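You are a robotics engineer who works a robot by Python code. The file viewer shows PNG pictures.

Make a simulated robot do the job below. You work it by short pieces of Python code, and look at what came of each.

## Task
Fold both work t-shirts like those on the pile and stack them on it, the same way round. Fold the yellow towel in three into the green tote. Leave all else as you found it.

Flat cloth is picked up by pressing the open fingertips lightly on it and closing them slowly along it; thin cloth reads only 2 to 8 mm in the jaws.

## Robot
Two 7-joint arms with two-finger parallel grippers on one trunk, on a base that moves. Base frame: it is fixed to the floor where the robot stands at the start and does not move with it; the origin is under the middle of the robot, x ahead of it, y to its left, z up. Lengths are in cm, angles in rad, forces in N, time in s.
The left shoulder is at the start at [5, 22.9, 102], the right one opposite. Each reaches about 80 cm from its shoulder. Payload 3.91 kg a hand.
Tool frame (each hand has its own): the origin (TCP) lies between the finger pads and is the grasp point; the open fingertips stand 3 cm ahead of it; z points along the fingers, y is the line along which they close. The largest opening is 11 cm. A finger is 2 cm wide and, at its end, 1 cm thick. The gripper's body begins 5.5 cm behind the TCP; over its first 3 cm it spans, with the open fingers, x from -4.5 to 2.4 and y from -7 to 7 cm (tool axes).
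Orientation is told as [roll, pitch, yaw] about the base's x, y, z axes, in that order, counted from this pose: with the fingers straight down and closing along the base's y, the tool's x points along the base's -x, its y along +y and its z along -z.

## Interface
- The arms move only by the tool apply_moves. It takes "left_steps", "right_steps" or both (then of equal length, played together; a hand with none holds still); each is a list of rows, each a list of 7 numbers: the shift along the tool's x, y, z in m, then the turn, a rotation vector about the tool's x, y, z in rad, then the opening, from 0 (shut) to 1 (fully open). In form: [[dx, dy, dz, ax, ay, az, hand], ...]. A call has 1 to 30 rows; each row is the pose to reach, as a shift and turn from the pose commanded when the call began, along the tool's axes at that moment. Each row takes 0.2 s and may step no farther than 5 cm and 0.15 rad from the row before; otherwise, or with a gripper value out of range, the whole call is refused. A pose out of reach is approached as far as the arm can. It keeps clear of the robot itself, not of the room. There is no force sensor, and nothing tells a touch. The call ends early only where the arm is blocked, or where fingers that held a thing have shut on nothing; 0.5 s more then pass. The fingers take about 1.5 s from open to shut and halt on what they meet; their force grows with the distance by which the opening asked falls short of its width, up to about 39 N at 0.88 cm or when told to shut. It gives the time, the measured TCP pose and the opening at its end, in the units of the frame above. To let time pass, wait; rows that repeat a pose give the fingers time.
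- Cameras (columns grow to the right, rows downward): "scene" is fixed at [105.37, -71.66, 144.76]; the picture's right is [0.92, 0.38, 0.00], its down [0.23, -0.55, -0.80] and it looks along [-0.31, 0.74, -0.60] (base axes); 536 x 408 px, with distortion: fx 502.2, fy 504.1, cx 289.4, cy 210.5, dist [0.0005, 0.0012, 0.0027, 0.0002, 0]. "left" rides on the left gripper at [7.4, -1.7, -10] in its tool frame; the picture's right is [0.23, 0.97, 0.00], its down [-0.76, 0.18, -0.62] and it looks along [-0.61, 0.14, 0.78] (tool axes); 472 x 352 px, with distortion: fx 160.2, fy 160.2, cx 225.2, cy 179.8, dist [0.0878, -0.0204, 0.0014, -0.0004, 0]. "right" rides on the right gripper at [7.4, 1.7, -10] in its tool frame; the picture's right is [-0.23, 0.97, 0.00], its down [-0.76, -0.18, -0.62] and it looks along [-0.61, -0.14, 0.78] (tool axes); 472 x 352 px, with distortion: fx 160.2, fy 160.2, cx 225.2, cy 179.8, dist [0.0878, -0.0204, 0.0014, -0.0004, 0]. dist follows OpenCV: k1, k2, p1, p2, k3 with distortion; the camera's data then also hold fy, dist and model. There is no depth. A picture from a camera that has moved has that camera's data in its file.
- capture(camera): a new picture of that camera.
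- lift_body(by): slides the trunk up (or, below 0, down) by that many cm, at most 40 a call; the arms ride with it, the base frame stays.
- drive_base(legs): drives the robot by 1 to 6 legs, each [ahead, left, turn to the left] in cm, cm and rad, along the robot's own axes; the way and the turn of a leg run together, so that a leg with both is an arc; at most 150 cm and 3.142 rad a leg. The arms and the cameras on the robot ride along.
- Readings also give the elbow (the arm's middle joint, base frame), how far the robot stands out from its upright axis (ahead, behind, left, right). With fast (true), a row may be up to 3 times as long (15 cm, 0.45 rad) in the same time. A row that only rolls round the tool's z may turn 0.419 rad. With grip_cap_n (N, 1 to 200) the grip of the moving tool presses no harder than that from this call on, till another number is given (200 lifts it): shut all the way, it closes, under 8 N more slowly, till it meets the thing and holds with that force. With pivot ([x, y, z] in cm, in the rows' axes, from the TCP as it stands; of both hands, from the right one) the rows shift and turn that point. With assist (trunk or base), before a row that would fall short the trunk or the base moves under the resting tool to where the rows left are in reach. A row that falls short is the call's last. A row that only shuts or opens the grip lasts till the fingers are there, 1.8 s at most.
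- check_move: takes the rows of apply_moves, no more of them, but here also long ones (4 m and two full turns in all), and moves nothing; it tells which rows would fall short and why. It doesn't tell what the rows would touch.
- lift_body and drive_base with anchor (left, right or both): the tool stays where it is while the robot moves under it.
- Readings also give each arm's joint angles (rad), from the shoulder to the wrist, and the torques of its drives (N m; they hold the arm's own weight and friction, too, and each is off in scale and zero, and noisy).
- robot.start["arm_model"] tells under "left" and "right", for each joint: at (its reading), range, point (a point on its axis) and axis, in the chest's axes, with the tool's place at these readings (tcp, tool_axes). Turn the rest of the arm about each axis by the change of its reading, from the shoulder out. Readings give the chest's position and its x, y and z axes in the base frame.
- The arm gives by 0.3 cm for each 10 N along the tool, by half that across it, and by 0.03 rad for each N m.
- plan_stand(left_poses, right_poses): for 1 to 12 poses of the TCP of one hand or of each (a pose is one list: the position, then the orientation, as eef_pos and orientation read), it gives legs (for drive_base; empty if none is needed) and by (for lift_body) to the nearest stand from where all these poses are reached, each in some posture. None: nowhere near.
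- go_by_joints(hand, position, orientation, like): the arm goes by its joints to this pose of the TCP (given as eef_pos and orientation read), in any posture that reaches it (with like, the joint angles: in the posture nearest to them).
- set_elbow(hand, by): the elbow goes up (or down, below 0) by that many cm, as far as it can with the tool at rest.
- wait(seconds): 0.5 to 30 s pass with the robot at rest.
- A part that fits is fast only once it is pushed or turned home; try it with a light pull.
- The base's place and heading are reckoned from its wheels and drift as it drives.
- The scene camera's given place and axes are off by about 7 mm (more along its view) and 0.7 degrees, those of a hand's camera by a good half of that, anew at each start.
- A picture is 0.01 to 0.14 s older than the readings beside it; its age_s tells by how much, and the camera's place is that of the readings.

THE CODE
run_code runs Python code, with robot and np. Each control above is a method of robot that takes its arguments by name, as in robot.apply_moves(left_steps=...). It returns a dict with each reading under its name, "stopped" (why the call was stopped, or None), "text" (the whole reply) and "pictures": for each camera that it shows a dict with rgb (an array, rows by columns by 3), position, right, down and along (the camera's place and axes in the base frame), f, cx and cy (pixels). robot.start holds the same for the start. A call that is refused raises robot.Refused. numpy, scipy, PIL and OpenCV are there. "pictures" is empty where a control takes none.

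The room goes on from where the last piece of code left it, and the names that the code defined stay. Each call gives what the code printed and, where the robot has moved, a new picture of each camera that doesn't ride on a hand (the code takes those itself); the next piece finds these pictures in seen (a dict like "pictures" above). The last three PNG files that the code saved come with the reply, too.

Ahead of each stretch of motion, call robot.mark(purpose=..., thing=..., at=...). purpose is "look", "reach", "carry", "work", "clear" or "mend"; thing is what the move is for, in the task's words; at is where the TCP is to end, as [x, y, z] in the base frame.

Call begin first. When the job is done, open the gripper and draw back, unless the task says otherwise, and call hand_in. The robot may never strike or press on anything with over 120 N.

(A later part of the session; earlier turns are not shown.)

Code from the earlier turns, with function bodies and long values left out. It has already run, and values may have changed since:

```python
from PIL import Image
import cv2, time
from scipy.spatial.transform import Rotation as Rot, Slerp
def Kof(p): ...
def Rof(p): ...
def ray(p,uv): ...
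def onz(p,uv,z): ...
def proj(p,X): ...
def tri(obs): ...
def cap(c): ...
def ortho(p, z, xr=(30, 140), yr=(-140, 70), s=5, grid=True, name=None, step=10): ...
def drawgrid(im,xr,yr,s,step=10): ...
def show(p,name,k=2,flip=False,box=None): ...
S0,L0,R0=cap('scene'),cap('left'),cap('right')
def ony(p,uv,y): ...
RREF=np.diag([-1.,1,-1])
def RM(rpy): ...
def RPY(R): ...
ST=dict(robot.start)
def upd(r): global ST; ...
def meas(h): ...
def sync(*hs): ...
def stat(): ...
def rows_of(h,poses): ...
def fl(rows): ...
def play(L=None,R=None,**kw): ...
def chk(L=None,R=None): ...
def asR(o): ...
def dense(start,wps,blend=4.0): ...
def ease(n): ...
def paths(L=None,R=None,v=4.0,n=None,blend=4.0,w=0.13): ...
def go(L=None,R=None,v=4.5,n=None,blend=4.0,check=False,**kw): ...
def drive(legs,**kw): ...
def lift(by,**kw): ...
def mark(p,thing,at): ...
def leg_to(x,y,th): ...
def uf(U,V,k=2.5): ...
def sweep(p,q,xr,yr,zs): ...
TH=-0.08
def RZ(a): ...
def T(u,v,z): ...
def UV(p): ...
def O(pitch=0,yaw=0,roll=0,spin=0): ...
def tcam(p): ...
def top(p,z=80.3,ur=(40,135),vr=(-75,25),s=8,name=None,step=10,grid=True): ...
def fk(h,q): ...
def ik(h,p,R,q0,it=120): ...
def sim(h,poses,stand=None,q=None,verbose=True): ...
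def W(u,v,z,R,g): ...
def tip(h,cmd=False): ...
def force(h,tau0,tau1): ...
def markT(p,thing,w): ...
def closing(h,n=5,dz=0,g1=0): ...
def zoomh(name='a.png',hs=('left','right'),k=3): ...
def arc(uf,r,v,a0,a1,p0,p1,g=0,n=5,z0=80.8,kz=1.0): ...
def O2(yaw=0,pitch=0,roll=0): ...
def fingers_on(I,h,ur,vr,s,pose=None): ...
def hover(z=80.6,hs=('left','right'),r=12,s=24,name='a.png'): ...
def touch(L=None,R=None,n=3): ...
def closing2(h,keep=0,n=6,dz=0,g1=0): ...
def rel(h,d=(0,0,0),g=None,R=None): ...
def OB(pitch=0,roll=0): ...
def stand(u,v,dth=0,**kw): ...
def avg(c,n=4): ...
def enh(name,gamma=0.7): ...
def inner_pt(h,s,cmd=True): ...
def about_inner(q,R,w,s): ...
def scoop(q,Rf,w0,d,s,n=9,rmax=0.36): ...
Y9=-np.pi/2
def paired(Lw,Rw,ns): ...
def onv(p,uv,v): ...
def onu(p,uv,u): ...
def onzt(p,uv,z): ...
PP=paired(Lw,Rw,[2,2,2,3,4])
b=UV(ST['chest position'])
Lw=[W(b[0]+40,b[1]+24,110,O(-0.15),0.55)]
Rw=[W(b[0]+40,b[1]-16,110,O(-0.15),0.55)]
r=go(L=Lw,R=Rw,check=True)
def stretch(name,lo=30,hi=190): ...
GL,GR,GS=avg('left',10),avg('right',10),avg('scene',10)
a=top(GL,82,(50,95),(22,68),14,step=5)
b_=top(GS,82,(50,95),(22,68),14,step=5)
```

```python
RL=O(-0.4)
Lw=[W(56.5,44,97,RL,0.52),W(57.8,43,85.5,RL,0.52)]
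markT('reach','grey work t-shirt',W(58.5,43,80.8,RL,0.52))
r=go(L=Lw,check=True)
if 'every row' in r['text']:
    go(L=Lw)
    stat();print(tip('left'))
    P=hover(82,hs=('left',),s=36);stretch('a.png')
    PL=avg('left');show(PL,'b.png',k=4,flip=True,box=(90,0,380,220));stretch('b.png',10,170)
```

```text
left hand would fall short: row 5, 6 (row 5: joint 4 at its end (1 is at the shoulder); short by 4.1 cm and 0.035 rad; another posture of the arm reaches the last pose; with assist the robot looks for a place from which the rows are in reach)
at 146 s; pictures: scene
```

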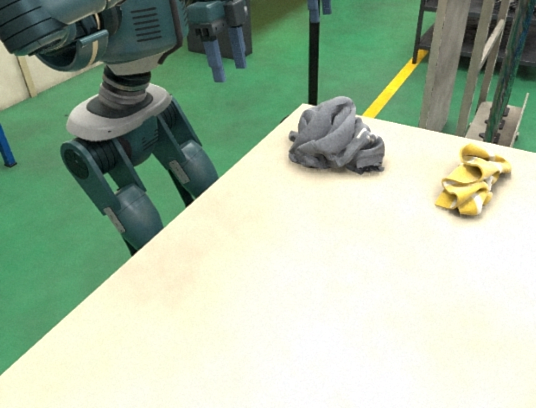

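```python
Lw=[W(58,44,97,O(-0.15),0.52),W(58,43,85.5,O(-0.35),0.52)]
r=go(L=Lw,check=True)
if 'every row' in r['text']:
    go(L=Lw)
    stat();print(tip('left'))
    P=hover(82,hs=('left',),s=36);stretch('a.png')
    PL=avg('left');show(PL,'b.png',k=4,flip=True,box=(90,0,380,220));stretch('b.png',10,170)
```

```text
every row is in reach
left [60.18, 38.27, 88.34] [0.0, -0.349, -0.078] w 5.87 elb [54.8, 65.99, 118.89] q [1.745, 0.836, -2.199, 2.405, 0.89, -1.19, 1.749]
right [62.52, 4.65, 113.03] [-0.002, -0.154, -0.075] w 6.16 elb [46.99, -21.7, 125.69] q [1.981, 0.778, -1.518, 2.007, -1.306, 1.702, -1.899]
t 148.0 base [24.26, 23.9, -0.08] chest [24.23, 23.61, 116.23] stopped None
[57.96 42.96 85.52]
at 148 s; pictures: scene, a.png, b.png
```

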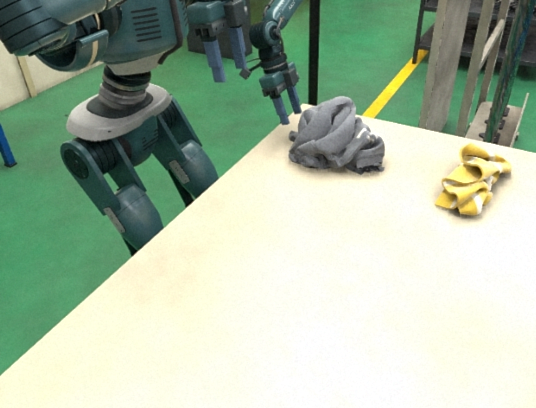

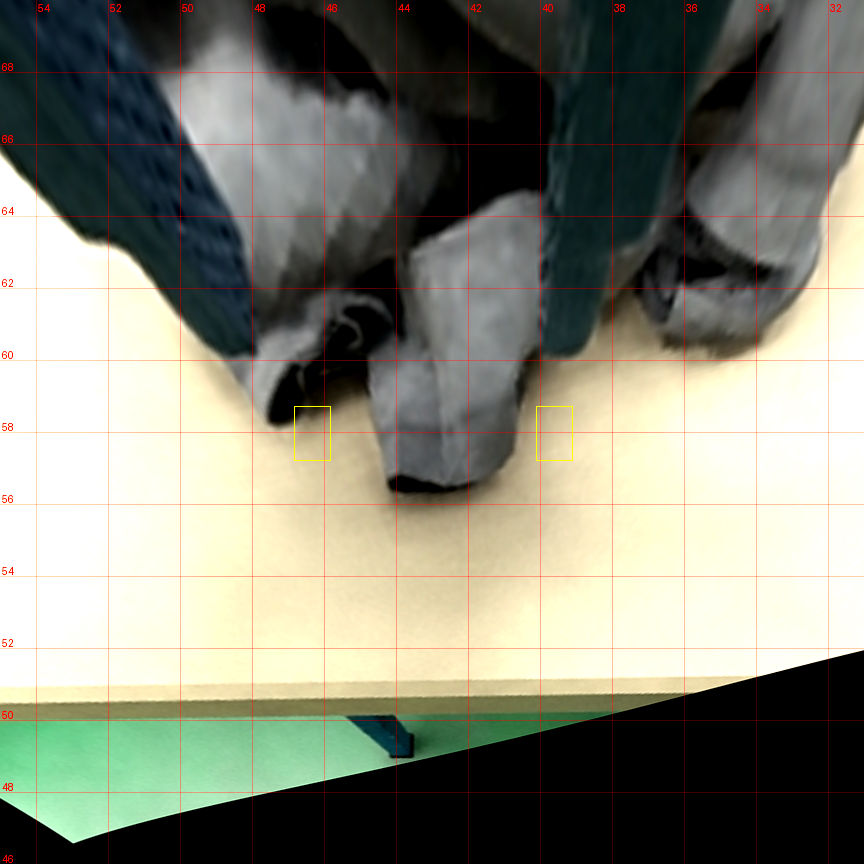

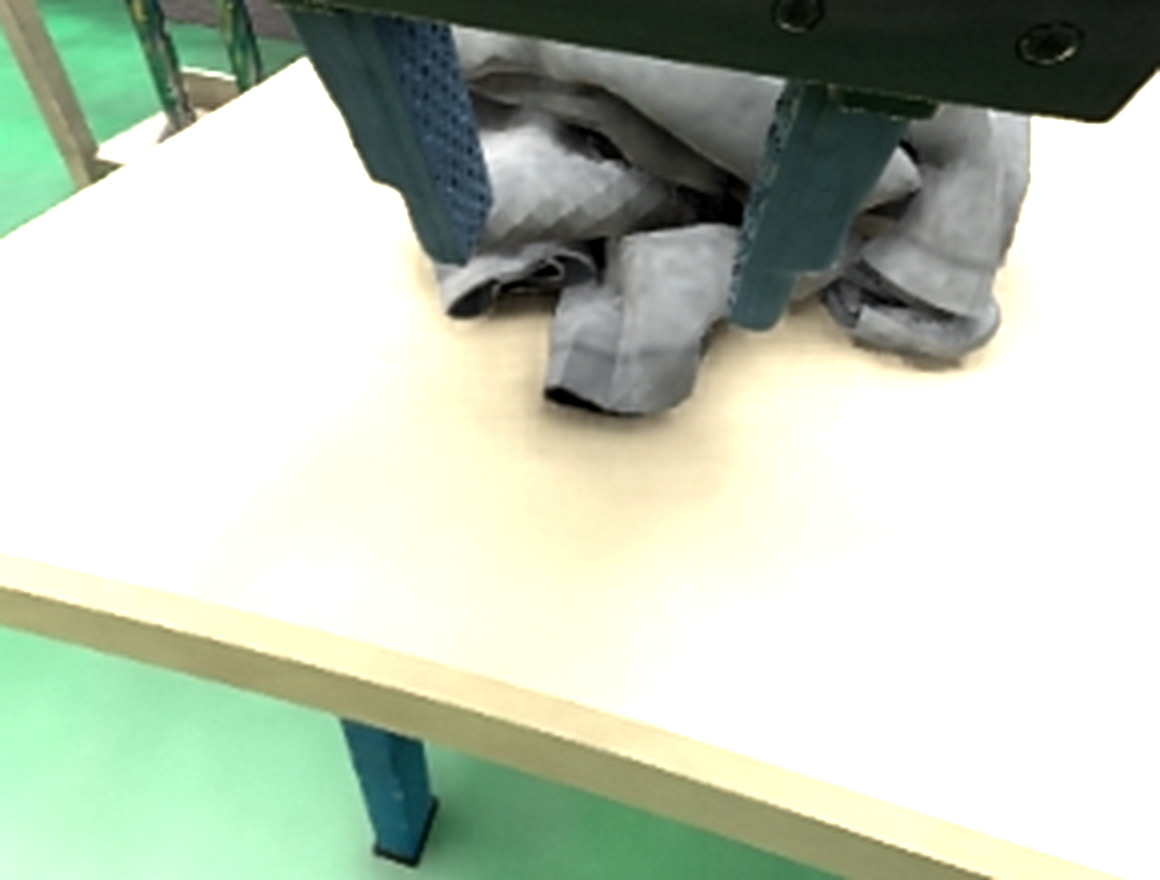

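```python
sync()
RL=O(-0.35)
touch(L=W(58.2,42.5,81.0,RL,0.47),n=4)
play(L=closing('left',1))
stat();print(tip('left'))
P=zoomh('a.png',hs=('left',),k=4)
```

```text
left cmd [58.2 42.5 81. ] meas [58.28 42.48 80.96] F [ 0.4 -0.  -0.4]
left [60.46, 37.75, 83.8] [0.002, -0.349, -0.084] w 0.42 elb [55.69, 64.98, 115.39] q [1.595, 0.792, -2.203, 2.32, 0.756, -1.169, 1.78]
right [62.52, 4.64, 112.99] [-0.002, -0.154, -0.075] w 6.16 elb [46.99, -21.7, 125.6] q [1.984, 0.777, -1.517, 2.004, -1.302, 1.705, -1.901]
t 150.6 base [24.26, 23.9, -0.08] chest [24.21, 23.63, 116.02] stopped None
[58.28 42.46 80.98]
at 151 s; pictures: scene, a.png
```

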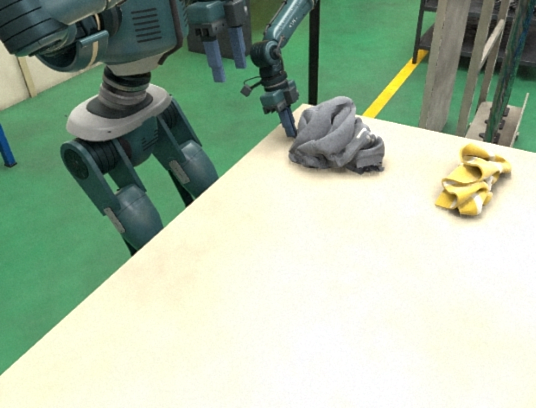

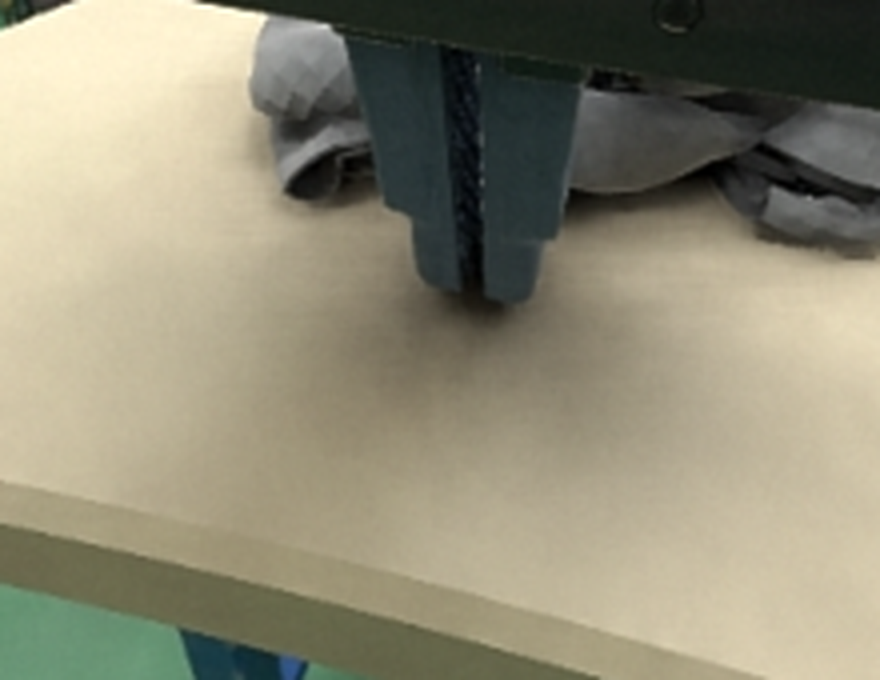

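```python
def Orp(yaw=0,pitch=0,roll=0): return RZ(TH+yaw)@Rot.from_euler('x',roll).as_matrix()@Rot.from_euler('y',pitch).as_matrix()@RREF
Lw=[W(59,42,90,O(-0.2),0),W(64,37,106,Orp(0,-0.1,-0.3),0),W(69,28,124,Orp(0,-0.1,-0.8),0)]
Rw=[W(52,-22,112,Orp(0.7,-0.5,0),0.55)]
markT('work','grey work t-shirt',Lw[-1])
r=go(L=Lw,R=Rw,check=True)
if 'every row' in r['text']:
    go(L=Lw,R=Rw,v=4)
    stat();print(tip('left'))
    S=avg('scene');show(S,'b.png',k=4,box=(160,0,420,230));stretch('b.png',20,230)
    PR=avg('right');show(PR,'a.png',k=2.5,flip=True,box=(0,0,472,230))
```

```text
right hand would fall short: row 9, 10, 11, 12, 13, 14 (row 9: joint 7 at its end (1 is at the shoulder); short by 0.5 cm and 0.017 rad; another posture of the arm reaches the last pose; with assist the robot looks for a place from which the rows are in reach)
at 151 s; pictures: scene
```

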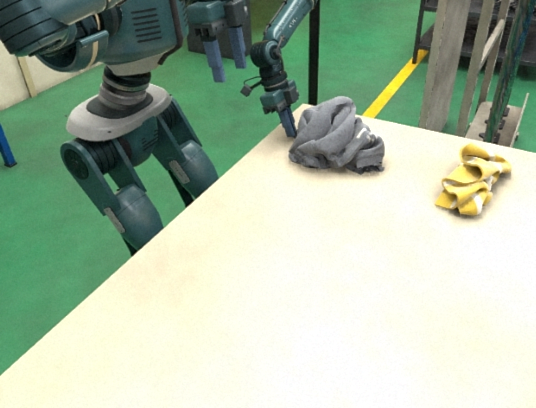

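```python
Rw=[W(56,-12,120,Orp(0,0,1.35),0.55)]
r=go(L=Lw,R=Rw,check=True)
if 'every row' in r['text']:
    go(L=Lw,R=Rw,v=4)
    stat();print(tip('left'))
    S=avg('scene');show(S,'b.png',k=4,box=(160,0,420,230));stretch('b.png',20,230)
    PR=avg('right');show(PR,'a.png',k=2.5,flip=True,box=(0,0,472,230))
```

```text
every row is in reach
left [70.83, 24.6, 126.13] [-0.801, -0.068, -0.009] w 0.38 elb [55.31, 61.7, 127.69] q [2.028, 0.67, -1.468, 1.574, 2.283, -1.21, 1.042]
right [54.65, -19.4, 120.67] [1.353, -0.005, -0.084] w 6.16 elb [25.1, -30.6, 116.6] q [1.667, 1.621, -1.389, 1.524, -0.204, 1.724, -2.896]
t 154.2 base [24.26, 23.9, -0.08] chest [24.23, 23.61, 116.22] stopped None
[ 68.93  28.04 124.05]
at 155 s; pictures: scene, b.png, a.png
```

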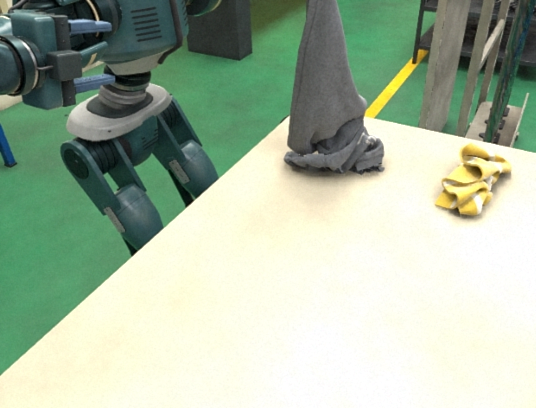

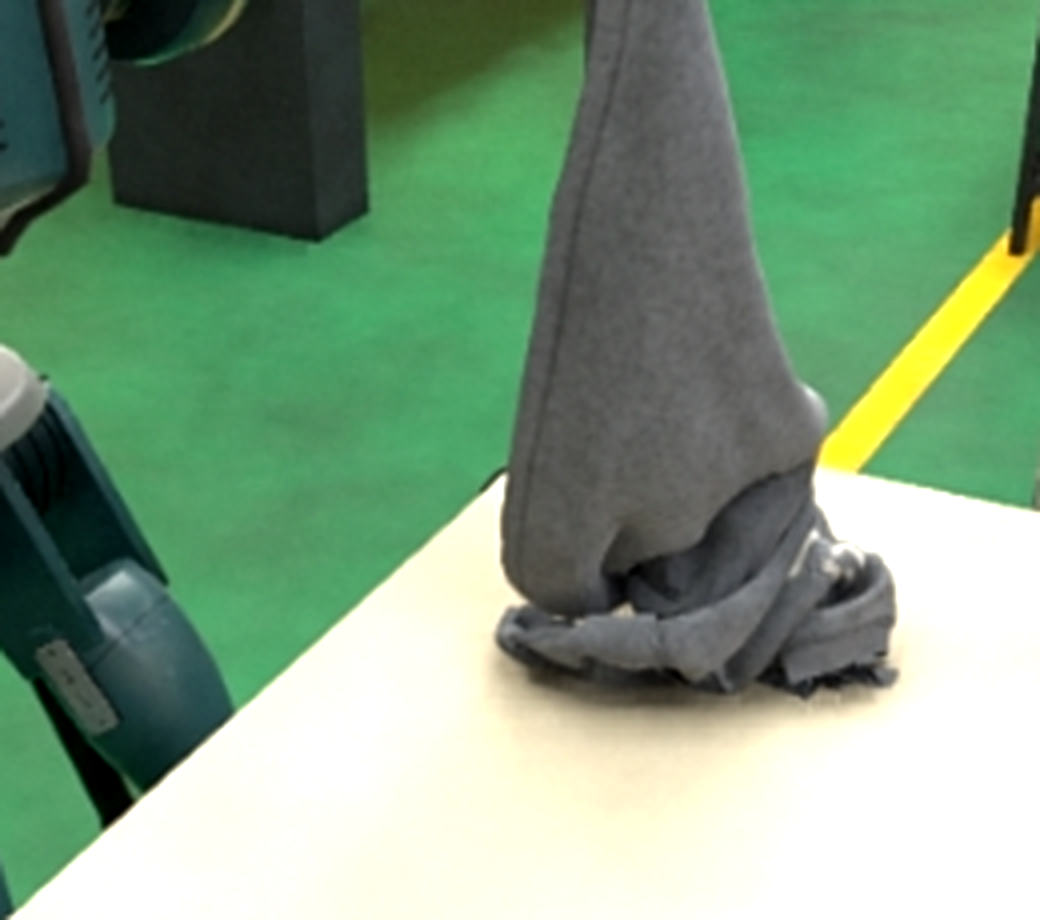

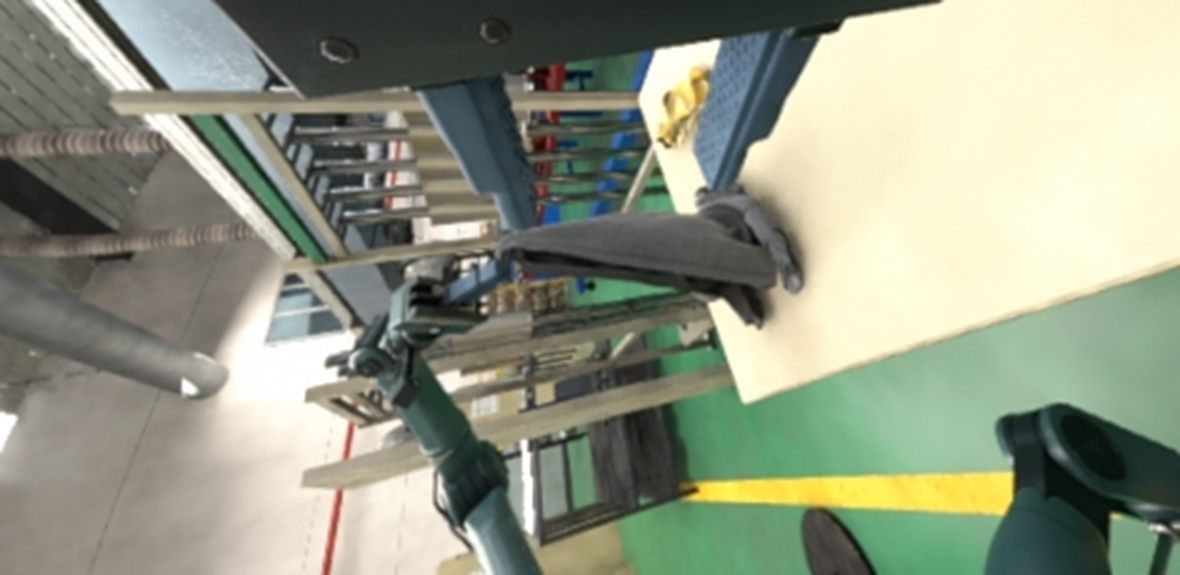

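```python
def vview(p,target,fov=70,size=(700,900),name=None):
    """upright pinhole view from camera p towards target (table frame)"""
    q=tcam(p);a=np.array(target,float)-q['position'];a/=np.linalg.norm(a)
    r=np.cross(a,[0,0,1.]);r/=np.linalg.norm(r);d=np.cross(a,r)
    w,h=size;f=h/2/np.tan(np.radians(fov/2))
    X,Y=np.meshgrid((np.arange(w)-w/2)/f,(np.arange(h)-h/2)/f)
    P=q['position']+50*(a+X[...,None]*r+Y[...,None]*d)
    uv=proj(q,P.reshape(-1,3)).astype(np.float32)
    im=cv2.remap(p['rgb'],uv[:,0].reshape(h,w),uv[:,1].reshape(h,w),cv2.INTER_CUBIC)
    if name: Image.fromarray(im).save(name)
    R_=RZ(TH)
    return dict(rgb=im,position=R_@q['position'],right=R_@r,down=R_@d,along=R_@a,f=f,fy=f,cx=w/2,cy=h/2,dist=np.zeros(5))
Lw=[W(67,22,152,Orp(0,-0.1,-1.25),0),W(65,20,166,Orp(0,-0.1,-1.6),0)]
markT('work','grey work t-shirt',Lw[-1])
lift(12)
Rw=[W(54,-16,120,Orp(0,0,1.4),0.55)]
r=go(L=Lw,R=Rw,check=True)
if 'every row' in r['text']:
    go(L=Lw,R=Rw,v=4)
    robot.wait(seconds=1.5)
    stat();print(tip('left'))
    S=avg('scene');show(S,'b.png',k=4,box=(160,0,420,230));stretch('b.png',20,230)
    PR=avg('right');V=vview(PR,(65,20,120),fov=105,size=(700,1200),name='a.png');enh('a.png')
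```

```text
right hand would fall short: row 8 (row 8: joint 3, 7 at its end (1 is at the shoulder); short by 1.0 cm and 0.0 rad; another posture of the arm reaches the last pose; with assist the robot looks for a place from which the rows are in reach)
at 157 s; pictures: scene
```

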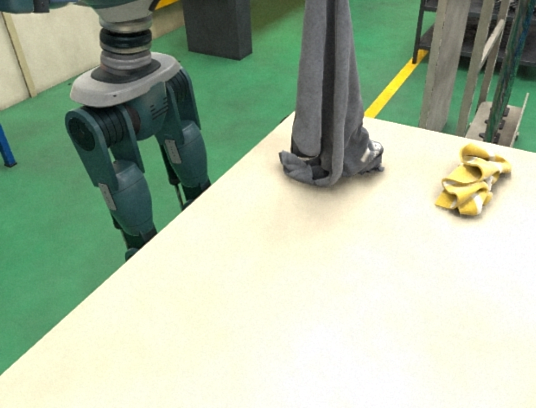

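```python
Lw=[W(67,24,152,Orp(0,-0.1,-1.25),0),W(65,21,167,Orp(0,-0.1,-1.6),0)]
r=go(L=Lw,check=True)
if 'every row' in r['text']:
    go(L=Lw,v=4)
    upd(robot.wait(seconds=1.0))
    stat();print(tip('left'))
    S=avg('scene');show(S,'b.png',k=4,box=(160,0,420,230));stretch('b.png',20,230)
    PR=avg('right');V=vview(PR,(65,20,122),fov=100,size=(700,1200),name='a.png');enh('a.png')
```

```text
every row is in reach
left [66.46, 18.76, 166.99] [-1.595, 0.004, 0.016] w 0.36 elb [56.39, 55.01, 143.9] q [2.108, 0.421, -1.044, 1.201, 2.433, -0.88, 1.223]
right [54.61, -19.41, 132.6] [1.351, -0.005, -0.082] w 6.16 elb [25.1, -30.6, 128.4] q [1.803, 1.621, -1.517, 1.524, -0.211, 1.726, -2.887]
t 161.8 base [24.26, 23.9, -0.08] chest [24.24, 23.6, 128.16] stopped None
[ 65.04  21.03 167.06]
at 162 s; pictures: scene, b.png, a.png
```

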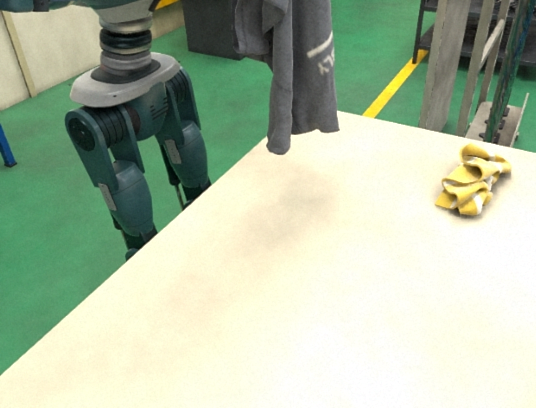

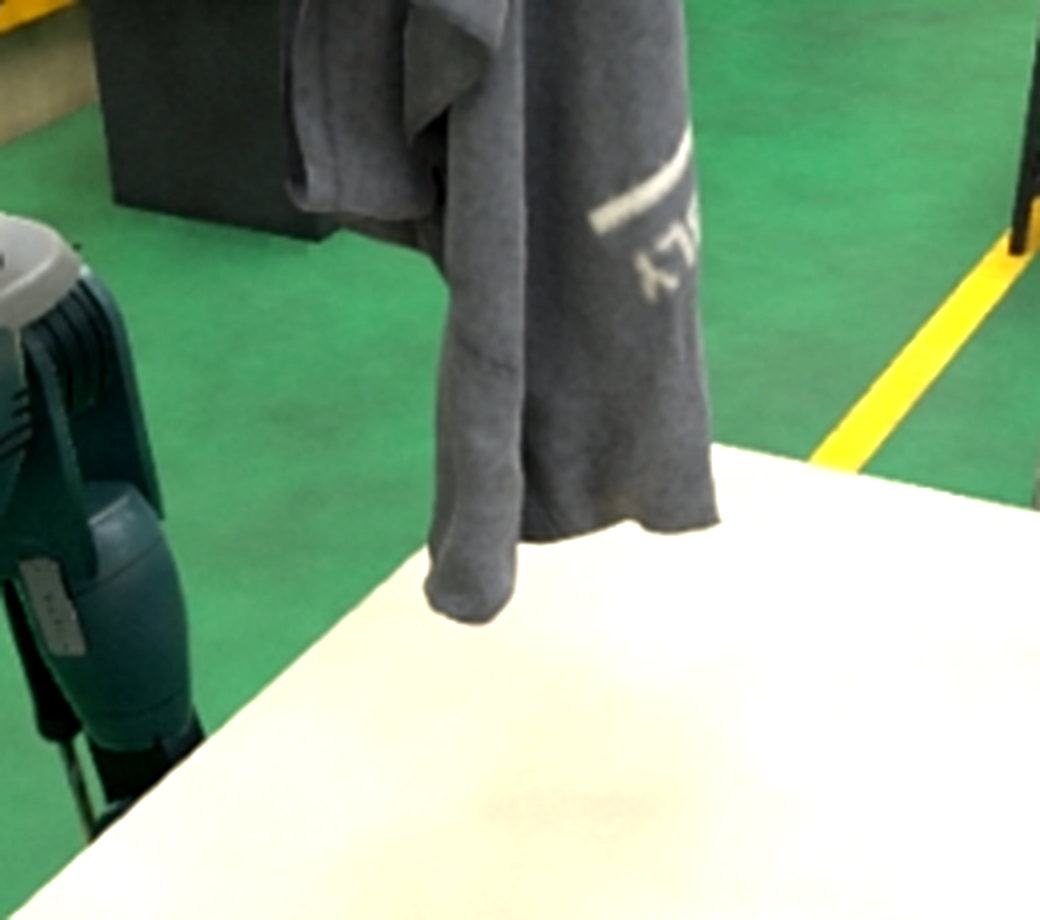

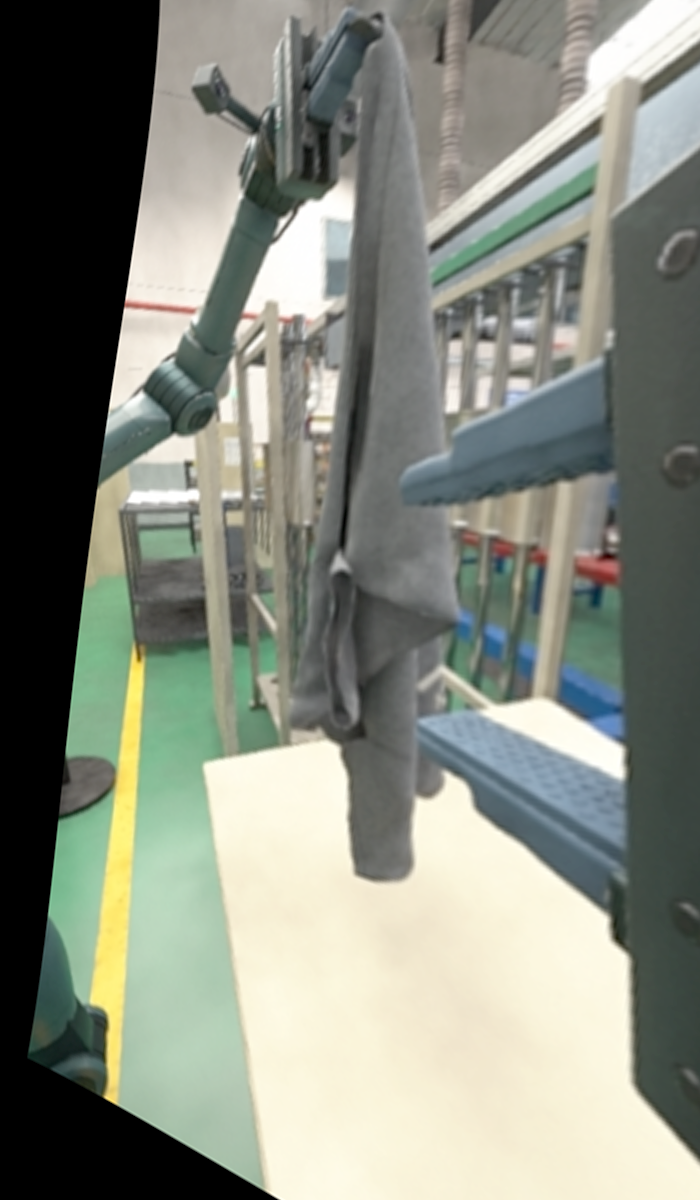

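```python
PR=avg('right',10);S=avg('scene',10)
V=vview(PR,(62,15,116),fov=40,size=(900,1100),name='a.png');stretch('a.png',20,170)
show(S,'b.png',k=10,box=(220,0,320,100));stretch('b.png',20,160)
PL=avg('left');show(PL,'c.png',k=2.5,flip=True,box=(0,0,472,230))
```

```text
at 163 s; pictures: a.png, b.png, c.png
```

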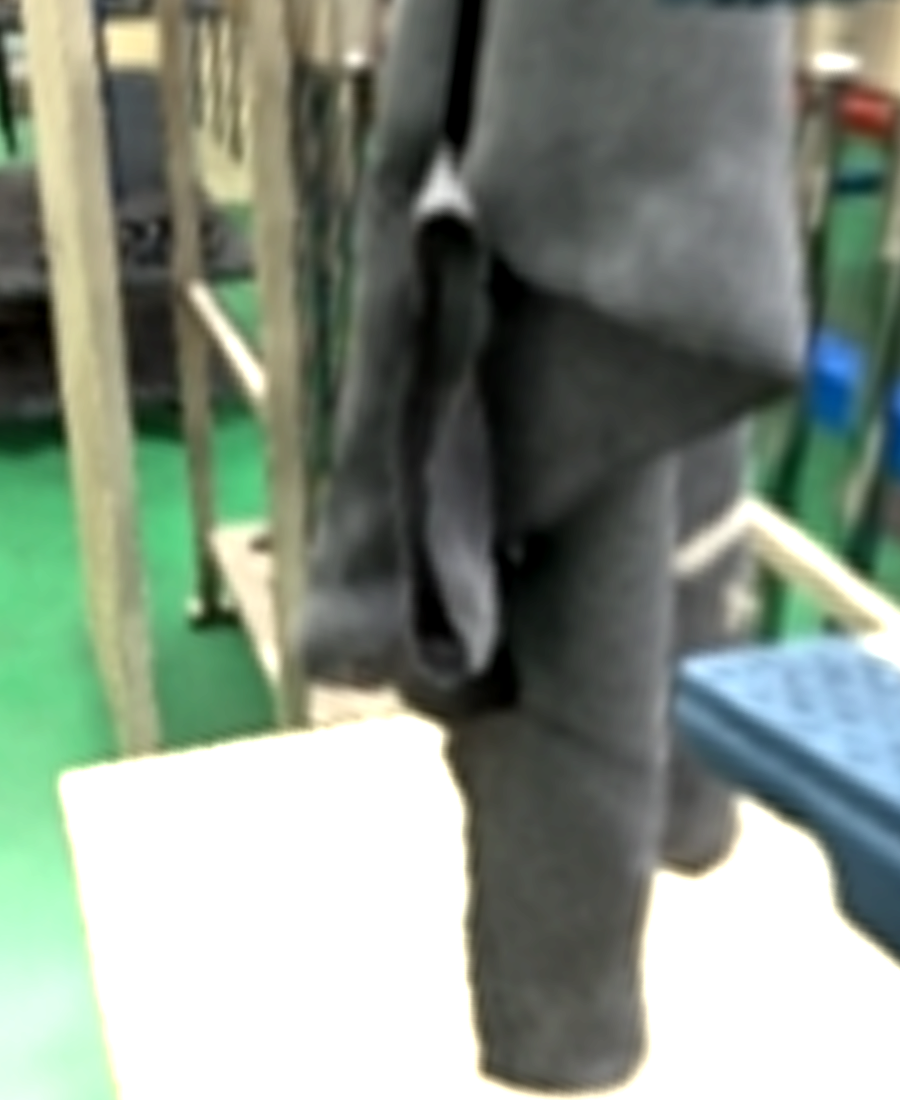

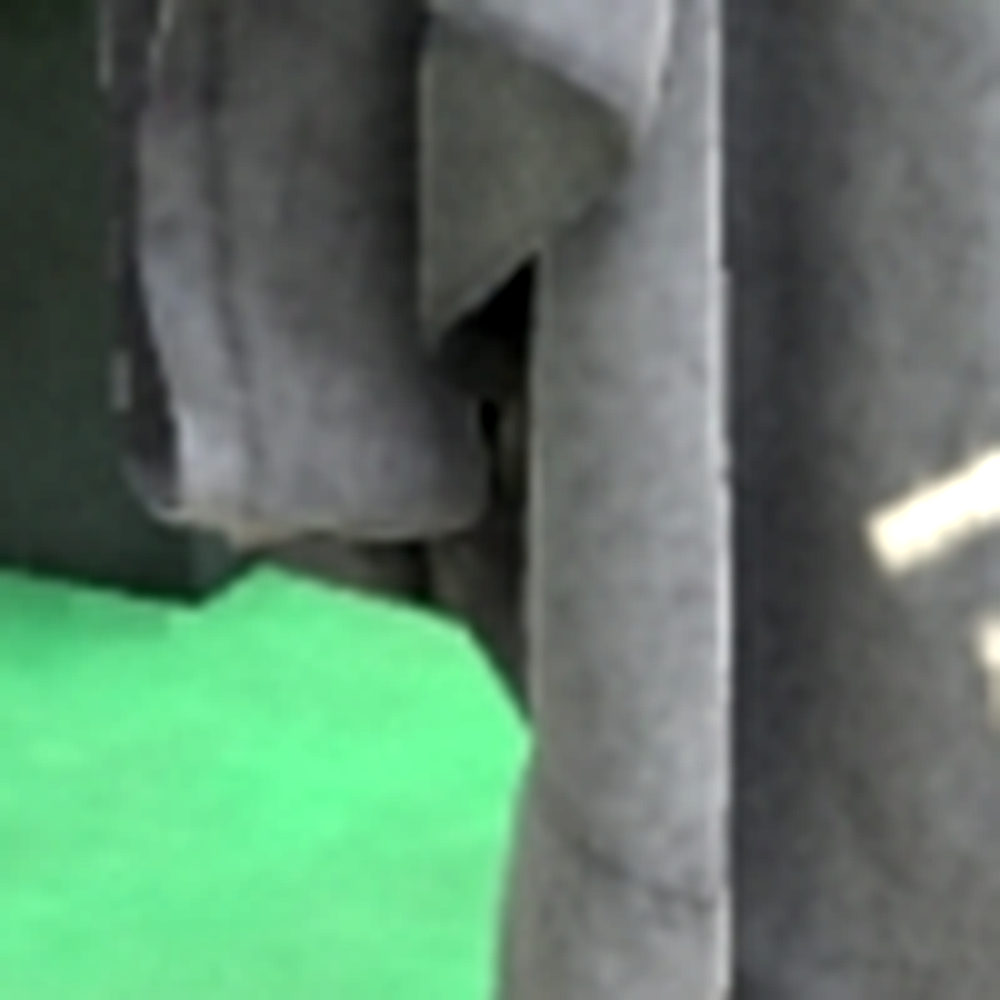

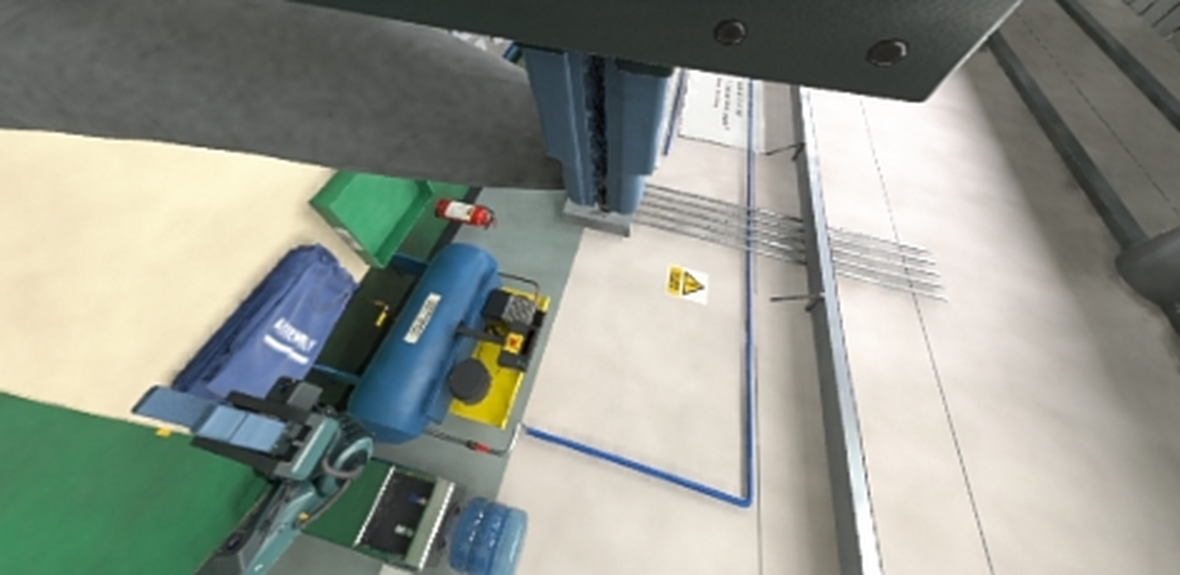

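```python
def tt(*obs): return tri([(tcam(p),uv) for p,uv in obs])
sc=lambda U,V_:(220+U/10-0.45,V_/10-0.45)
for n,a,b_ in [('cuff bottom',(450,685),sc(165,515)),('point',(808,378),sc(645,130)),('tri low',(520,540),sc(432,345)),('tri up',(492,262),sc(430,20)),('low sleeve',(565,1090),(160+478/4,622/4)),('right low',(700,872),(160+690/4,530/4)),('left low',(305,660),sc(240,545))]:
    print(n,tt((V,a),(S,b_)))
V2=vview(PR,(65,18,140),fov=70,size=(700,1200),name='a.png');stretch('a.png',40,190)
```

```text
cuff bottom (array([ 61.18,  12.59, 113.07]), [0.3, 0.3])
point (array([ 71.74,  11.51, 121.64]), [0.02, 0.02])
tri low (array([ 64.8 ,  16.25, 115.63]), [0.27, 0.27])
tri up (array([ 64.43,  17.74, 122.58]), [1.44, 1.44])
low sleeve (array([67.48, 16.72, 90.71]), [0.39, 0.39])
right low (array([76.44, 23.07, 94.92]), [0.69, 0.69])
left low (array([ 58.37,  19.77, 110.12]), [0.03, 0.03])
at 163 s; pictures: a.png
```

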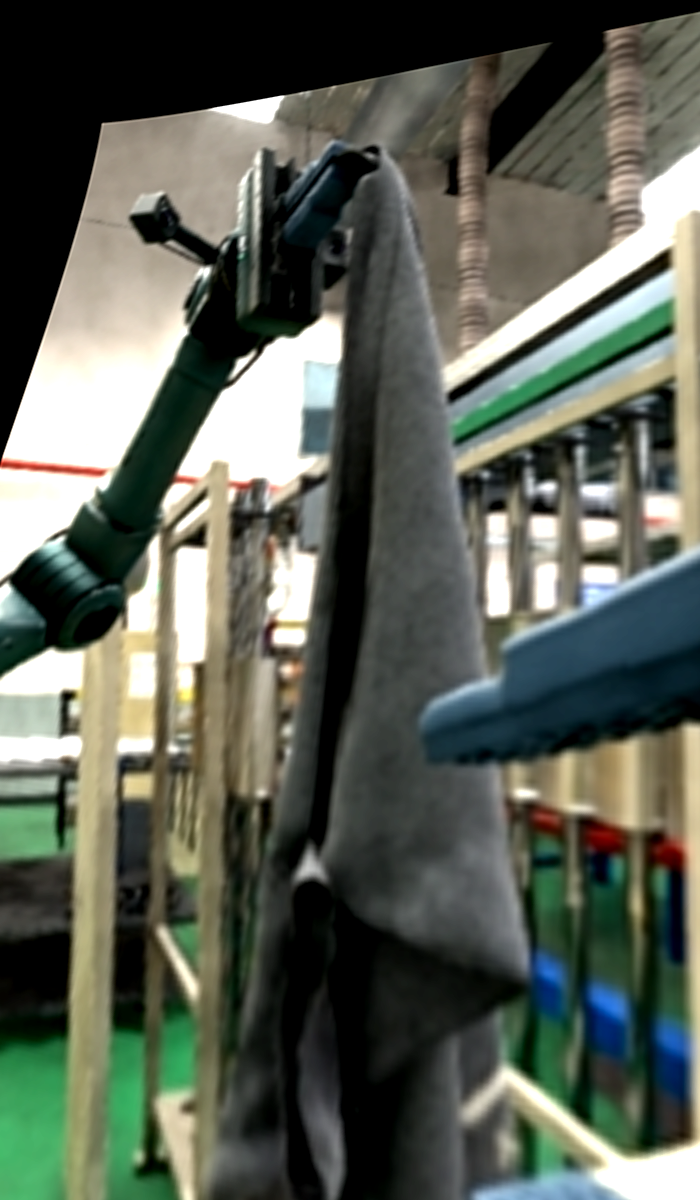

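```python
def OS(yaw=0,el=0,spin=0):
    """fingers level towards +v turned by yaw, raised by el; camera on top at spin 0"""
    return RZ(yaw)@O2(-np.pi/2,np.pi/2+el)@RZ(spin)
Rw=[W(66,-4,126,OS(0.05,0.1),0.5)]
markT('reach','grey work t-shirt',W(64,14,116,OS(),0.5))
r=go(R=Rw,check=True)
if 'every row' in r['text']:
    go(R=Rw,v=4)
    stat();print(tip('right'))
    PR2=avg('right',8);V3=vview(PR2,(65,15,120),fov=70,size=(900,1100),name='a.png');stretch('a.png',20,170)
```

```text
every row is in reach
left [66.45, 18.75, 167.0] [-1.595, 0.004, 0.016] w 0.36 elb [56.39, 55.01, 143.9] q [2.108, 0.419, -1.044, 1.201, 2.433, -0.88, 1.223]
right [65.27, -12.18, 125.78] [-3.122, 1.473, 1.564] w 5.55 elb [34.88, -29.71, 127.61] q [1.531, 1.302, -1.655, 1.408, 0.112, 1.532, -1.696]
t 166.4 base [24.26, 23.9, -0.08] chest [24.24, 23.59, 128.16] stopped None
[ 65.87  -3.94 126.07]
at 166 s; pictures: scene, a.png
```

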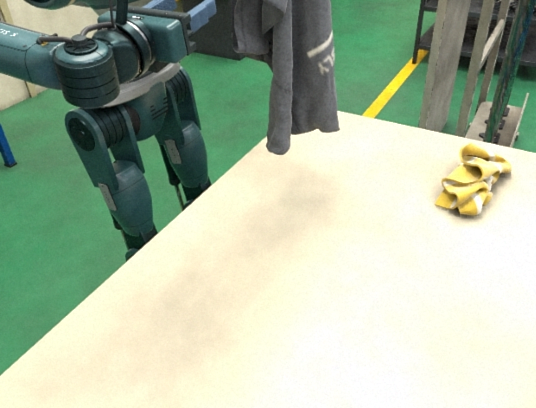

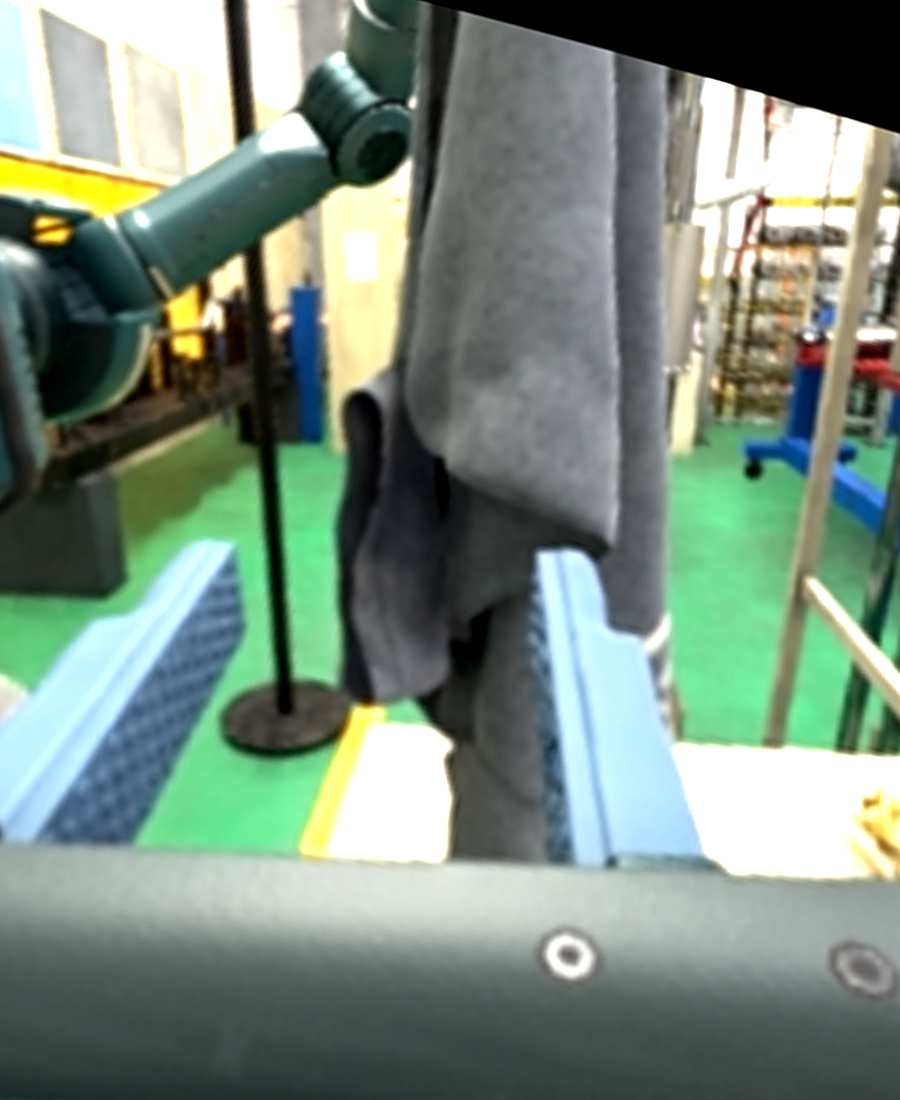

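```python
PR2=avg('right',16)
V4=vview(PR2,(65.5,15,123),fov=50,size=(900,1300),name='a.png');stretch('a.png',30,140)
print(tt((V3,(365,398)),(V,(445,215))), tt((V3,(612,548)),(V,(808,378))),tt((V3,(372,700)),(V,(450,685))),tt((V3,(452,635)),(V,(520,540))),tt((V3,(443,460)),(V,(492,262))))
```

```text
(array([ 61.58,  14.17, 126.66]), [0.12, 0.12]) (array([ 71.62,  11.32, 121.69]), [0.0, 0.0]) (array([ 61.46,  13.6 , 112.55]), [0.39, 0.39]) (array([ 64.94,  16.58, 115.09]), [0.06, 0.06]) (array([ 64.4 ,  18.06, 123.64]), [0.32, 0.32])
at 166 s; pictures: a.png
```

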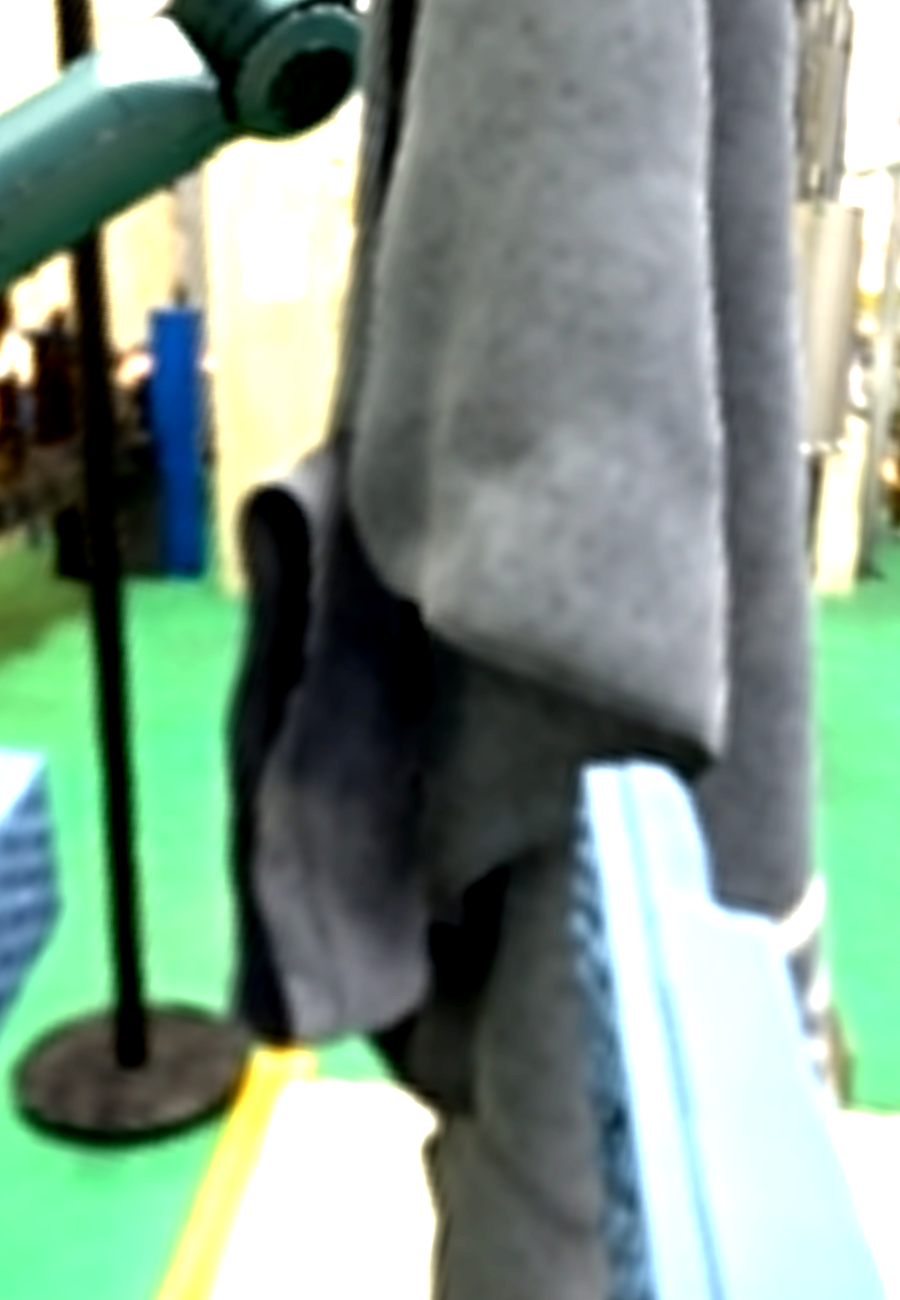

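```python
print(tt((V4,(425,995)),(S,sc(485,495))),tt((V4,(285,1040)),(S,sc(178,512))),tt((V4,(240,1020)),(S,sc(125,465))),tt((V4,(262,810)),(S,sc(140,170))))
c=np.array([62.6,14.9,114.4])
RG=OS(-0.6,-0.1)
print(RG[:,2]@RZ(TH))
d=RG[:,2]@RZ(TH)
Rw=[W(*(c-9*d+[0,0,1]),RG,0.6),W(*(c-4.5*d),RG,0.6)]
r=go(R=Rw+[W(*c,RG,0.6)],check=True)
if 'every row' in r['text']:
    markT('reach','grey work t-shirt',W(*c,RG,0.6))
    go(R=Rw,v=4)
    stat();print(tip('right'))
    PR3=avg('right',8);show(PR3,'a.png',k=4,box=(110,0,370,220));stretch('a.png',10,150)
    S=avg('scene');show(S,'b.png',k=7,box=(180,0,320,110));stretch('b.png',20,160)
```

```text
(array([ 64.64,  18.15, 112.23]), [0.35, 0.35]) (array([ 61.58,  12.7 , 113.49]), [0.05, 0.05]) (array([ 60.55,  12.55, 114.15]), [0.03, 0.03]) (array([ 61.2 ,  12.77, 119.48]), [0.11, 0.11])
[ 0.56182161  0.82121237 -0.09983342]
every row is in reach
left [66.42, 18.74, 167.01] [-1.595, 0.004, 0.016] w 0.36 elb [56.39, 55.01, 143.9] q [2.108, 0.421, -1.044, 1.201, 2.433, -0.88, 1.223]
right [58.8, 4.1, 115.18] [-0.01, 1.473, -2.258] w 6.4 elb [27.0, -30.72, 127.22] q [1.613, 1.553, -2.112, 2.426, 0.995, 0.225, -2.962]
t 168.6 base [24.26, 23.9, -0.08] chest [24.22, 23.59, 128.16] stopped None
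[ 59.96  11.25 114.89]
at 169 s; pictures: scene, a.png, b.png
```

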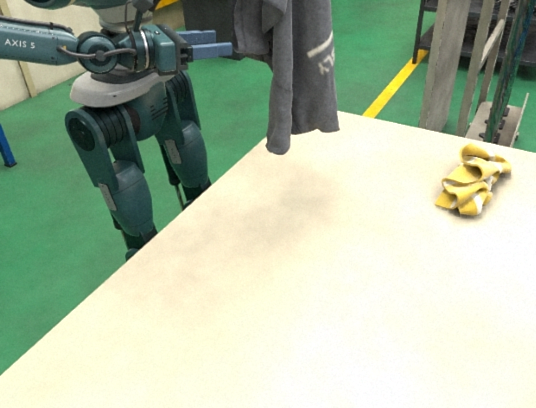

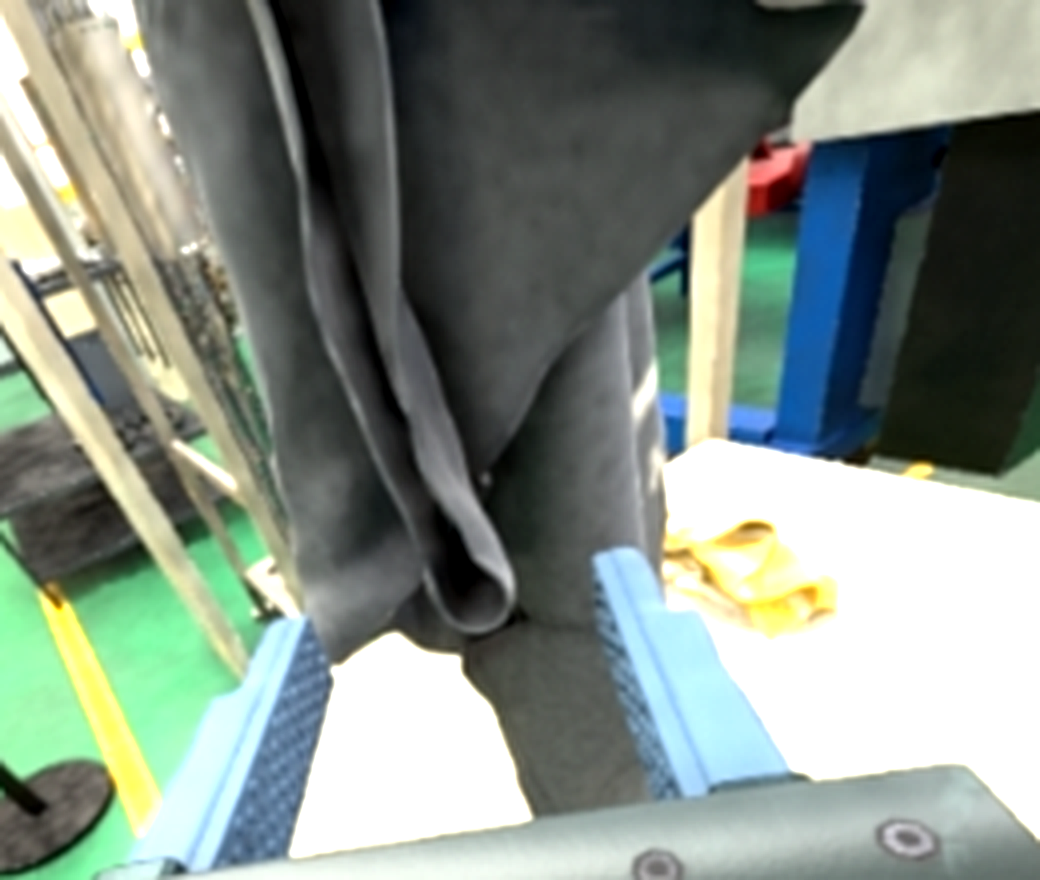

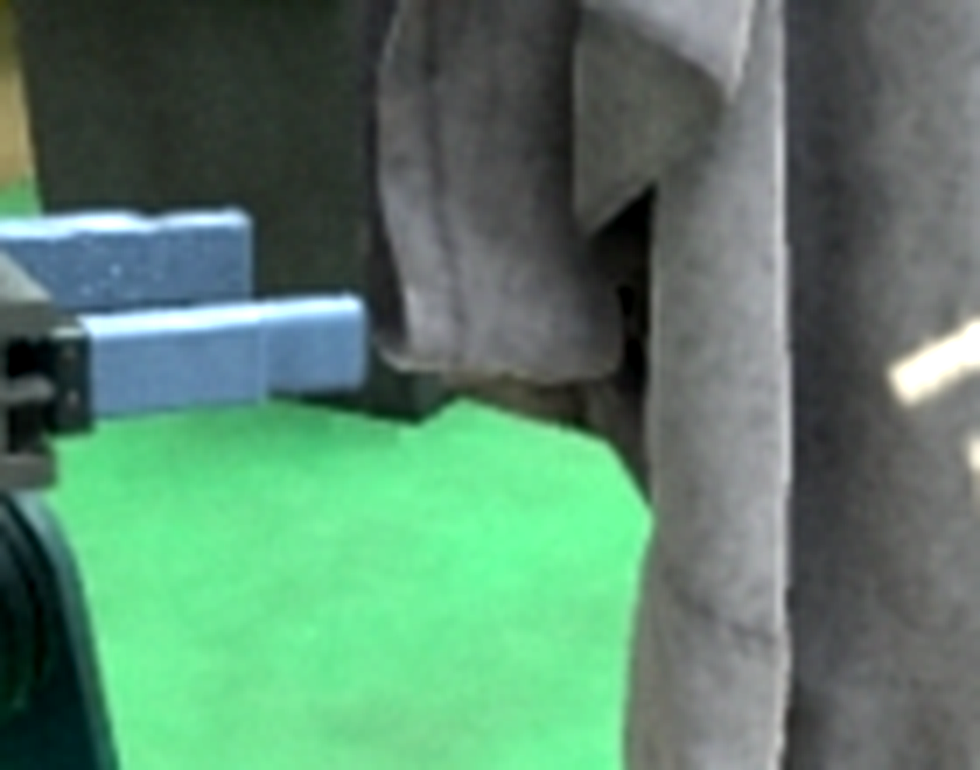

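```python
sync('right')
Rw=[W(63.0,15.5,114.2,RG,0.6)]
r=go(R=Rw,check=True)
if 'every row' in r['text']:
    go(R=Rw,n=3)
    play(R=closing('right',1))
    stat();print(tip('right'))
    PR3=avg('right',8);show(PR3,'a.png',k=4,box=(110,0,370,220));stretch('a.png',10,150)
    S=avg('scene');show(S,'b.png',k=7,box=(180,0,320,110));stretch('b.png',20,160)
```

```text
every row is in reach
left [66.45, 18.67, 167.03] [-1.595, 0.004, 0.016] w 0.36 elb [56.39, 55.01, 143.9] q [2.108, 0.421, -1.045, 1.204, 2.433, -0.878, 1.223]
right [62.11, 8.15, 114.49] [-0.009, 1.468, -2.264] w 0.27 elb [30.58, -29.2, 119.28] q [0.454, 1.272, -0.86, 2.372, 0.412, -0.049, -2.445]
t 174.2 base [24.26, 23.9, -0.08] chest [24.24, 23.62, 128.22] stopped None
[ 62.96  15.54 114.18]
at 175 s; pictures: scene, a.png, b.png
```

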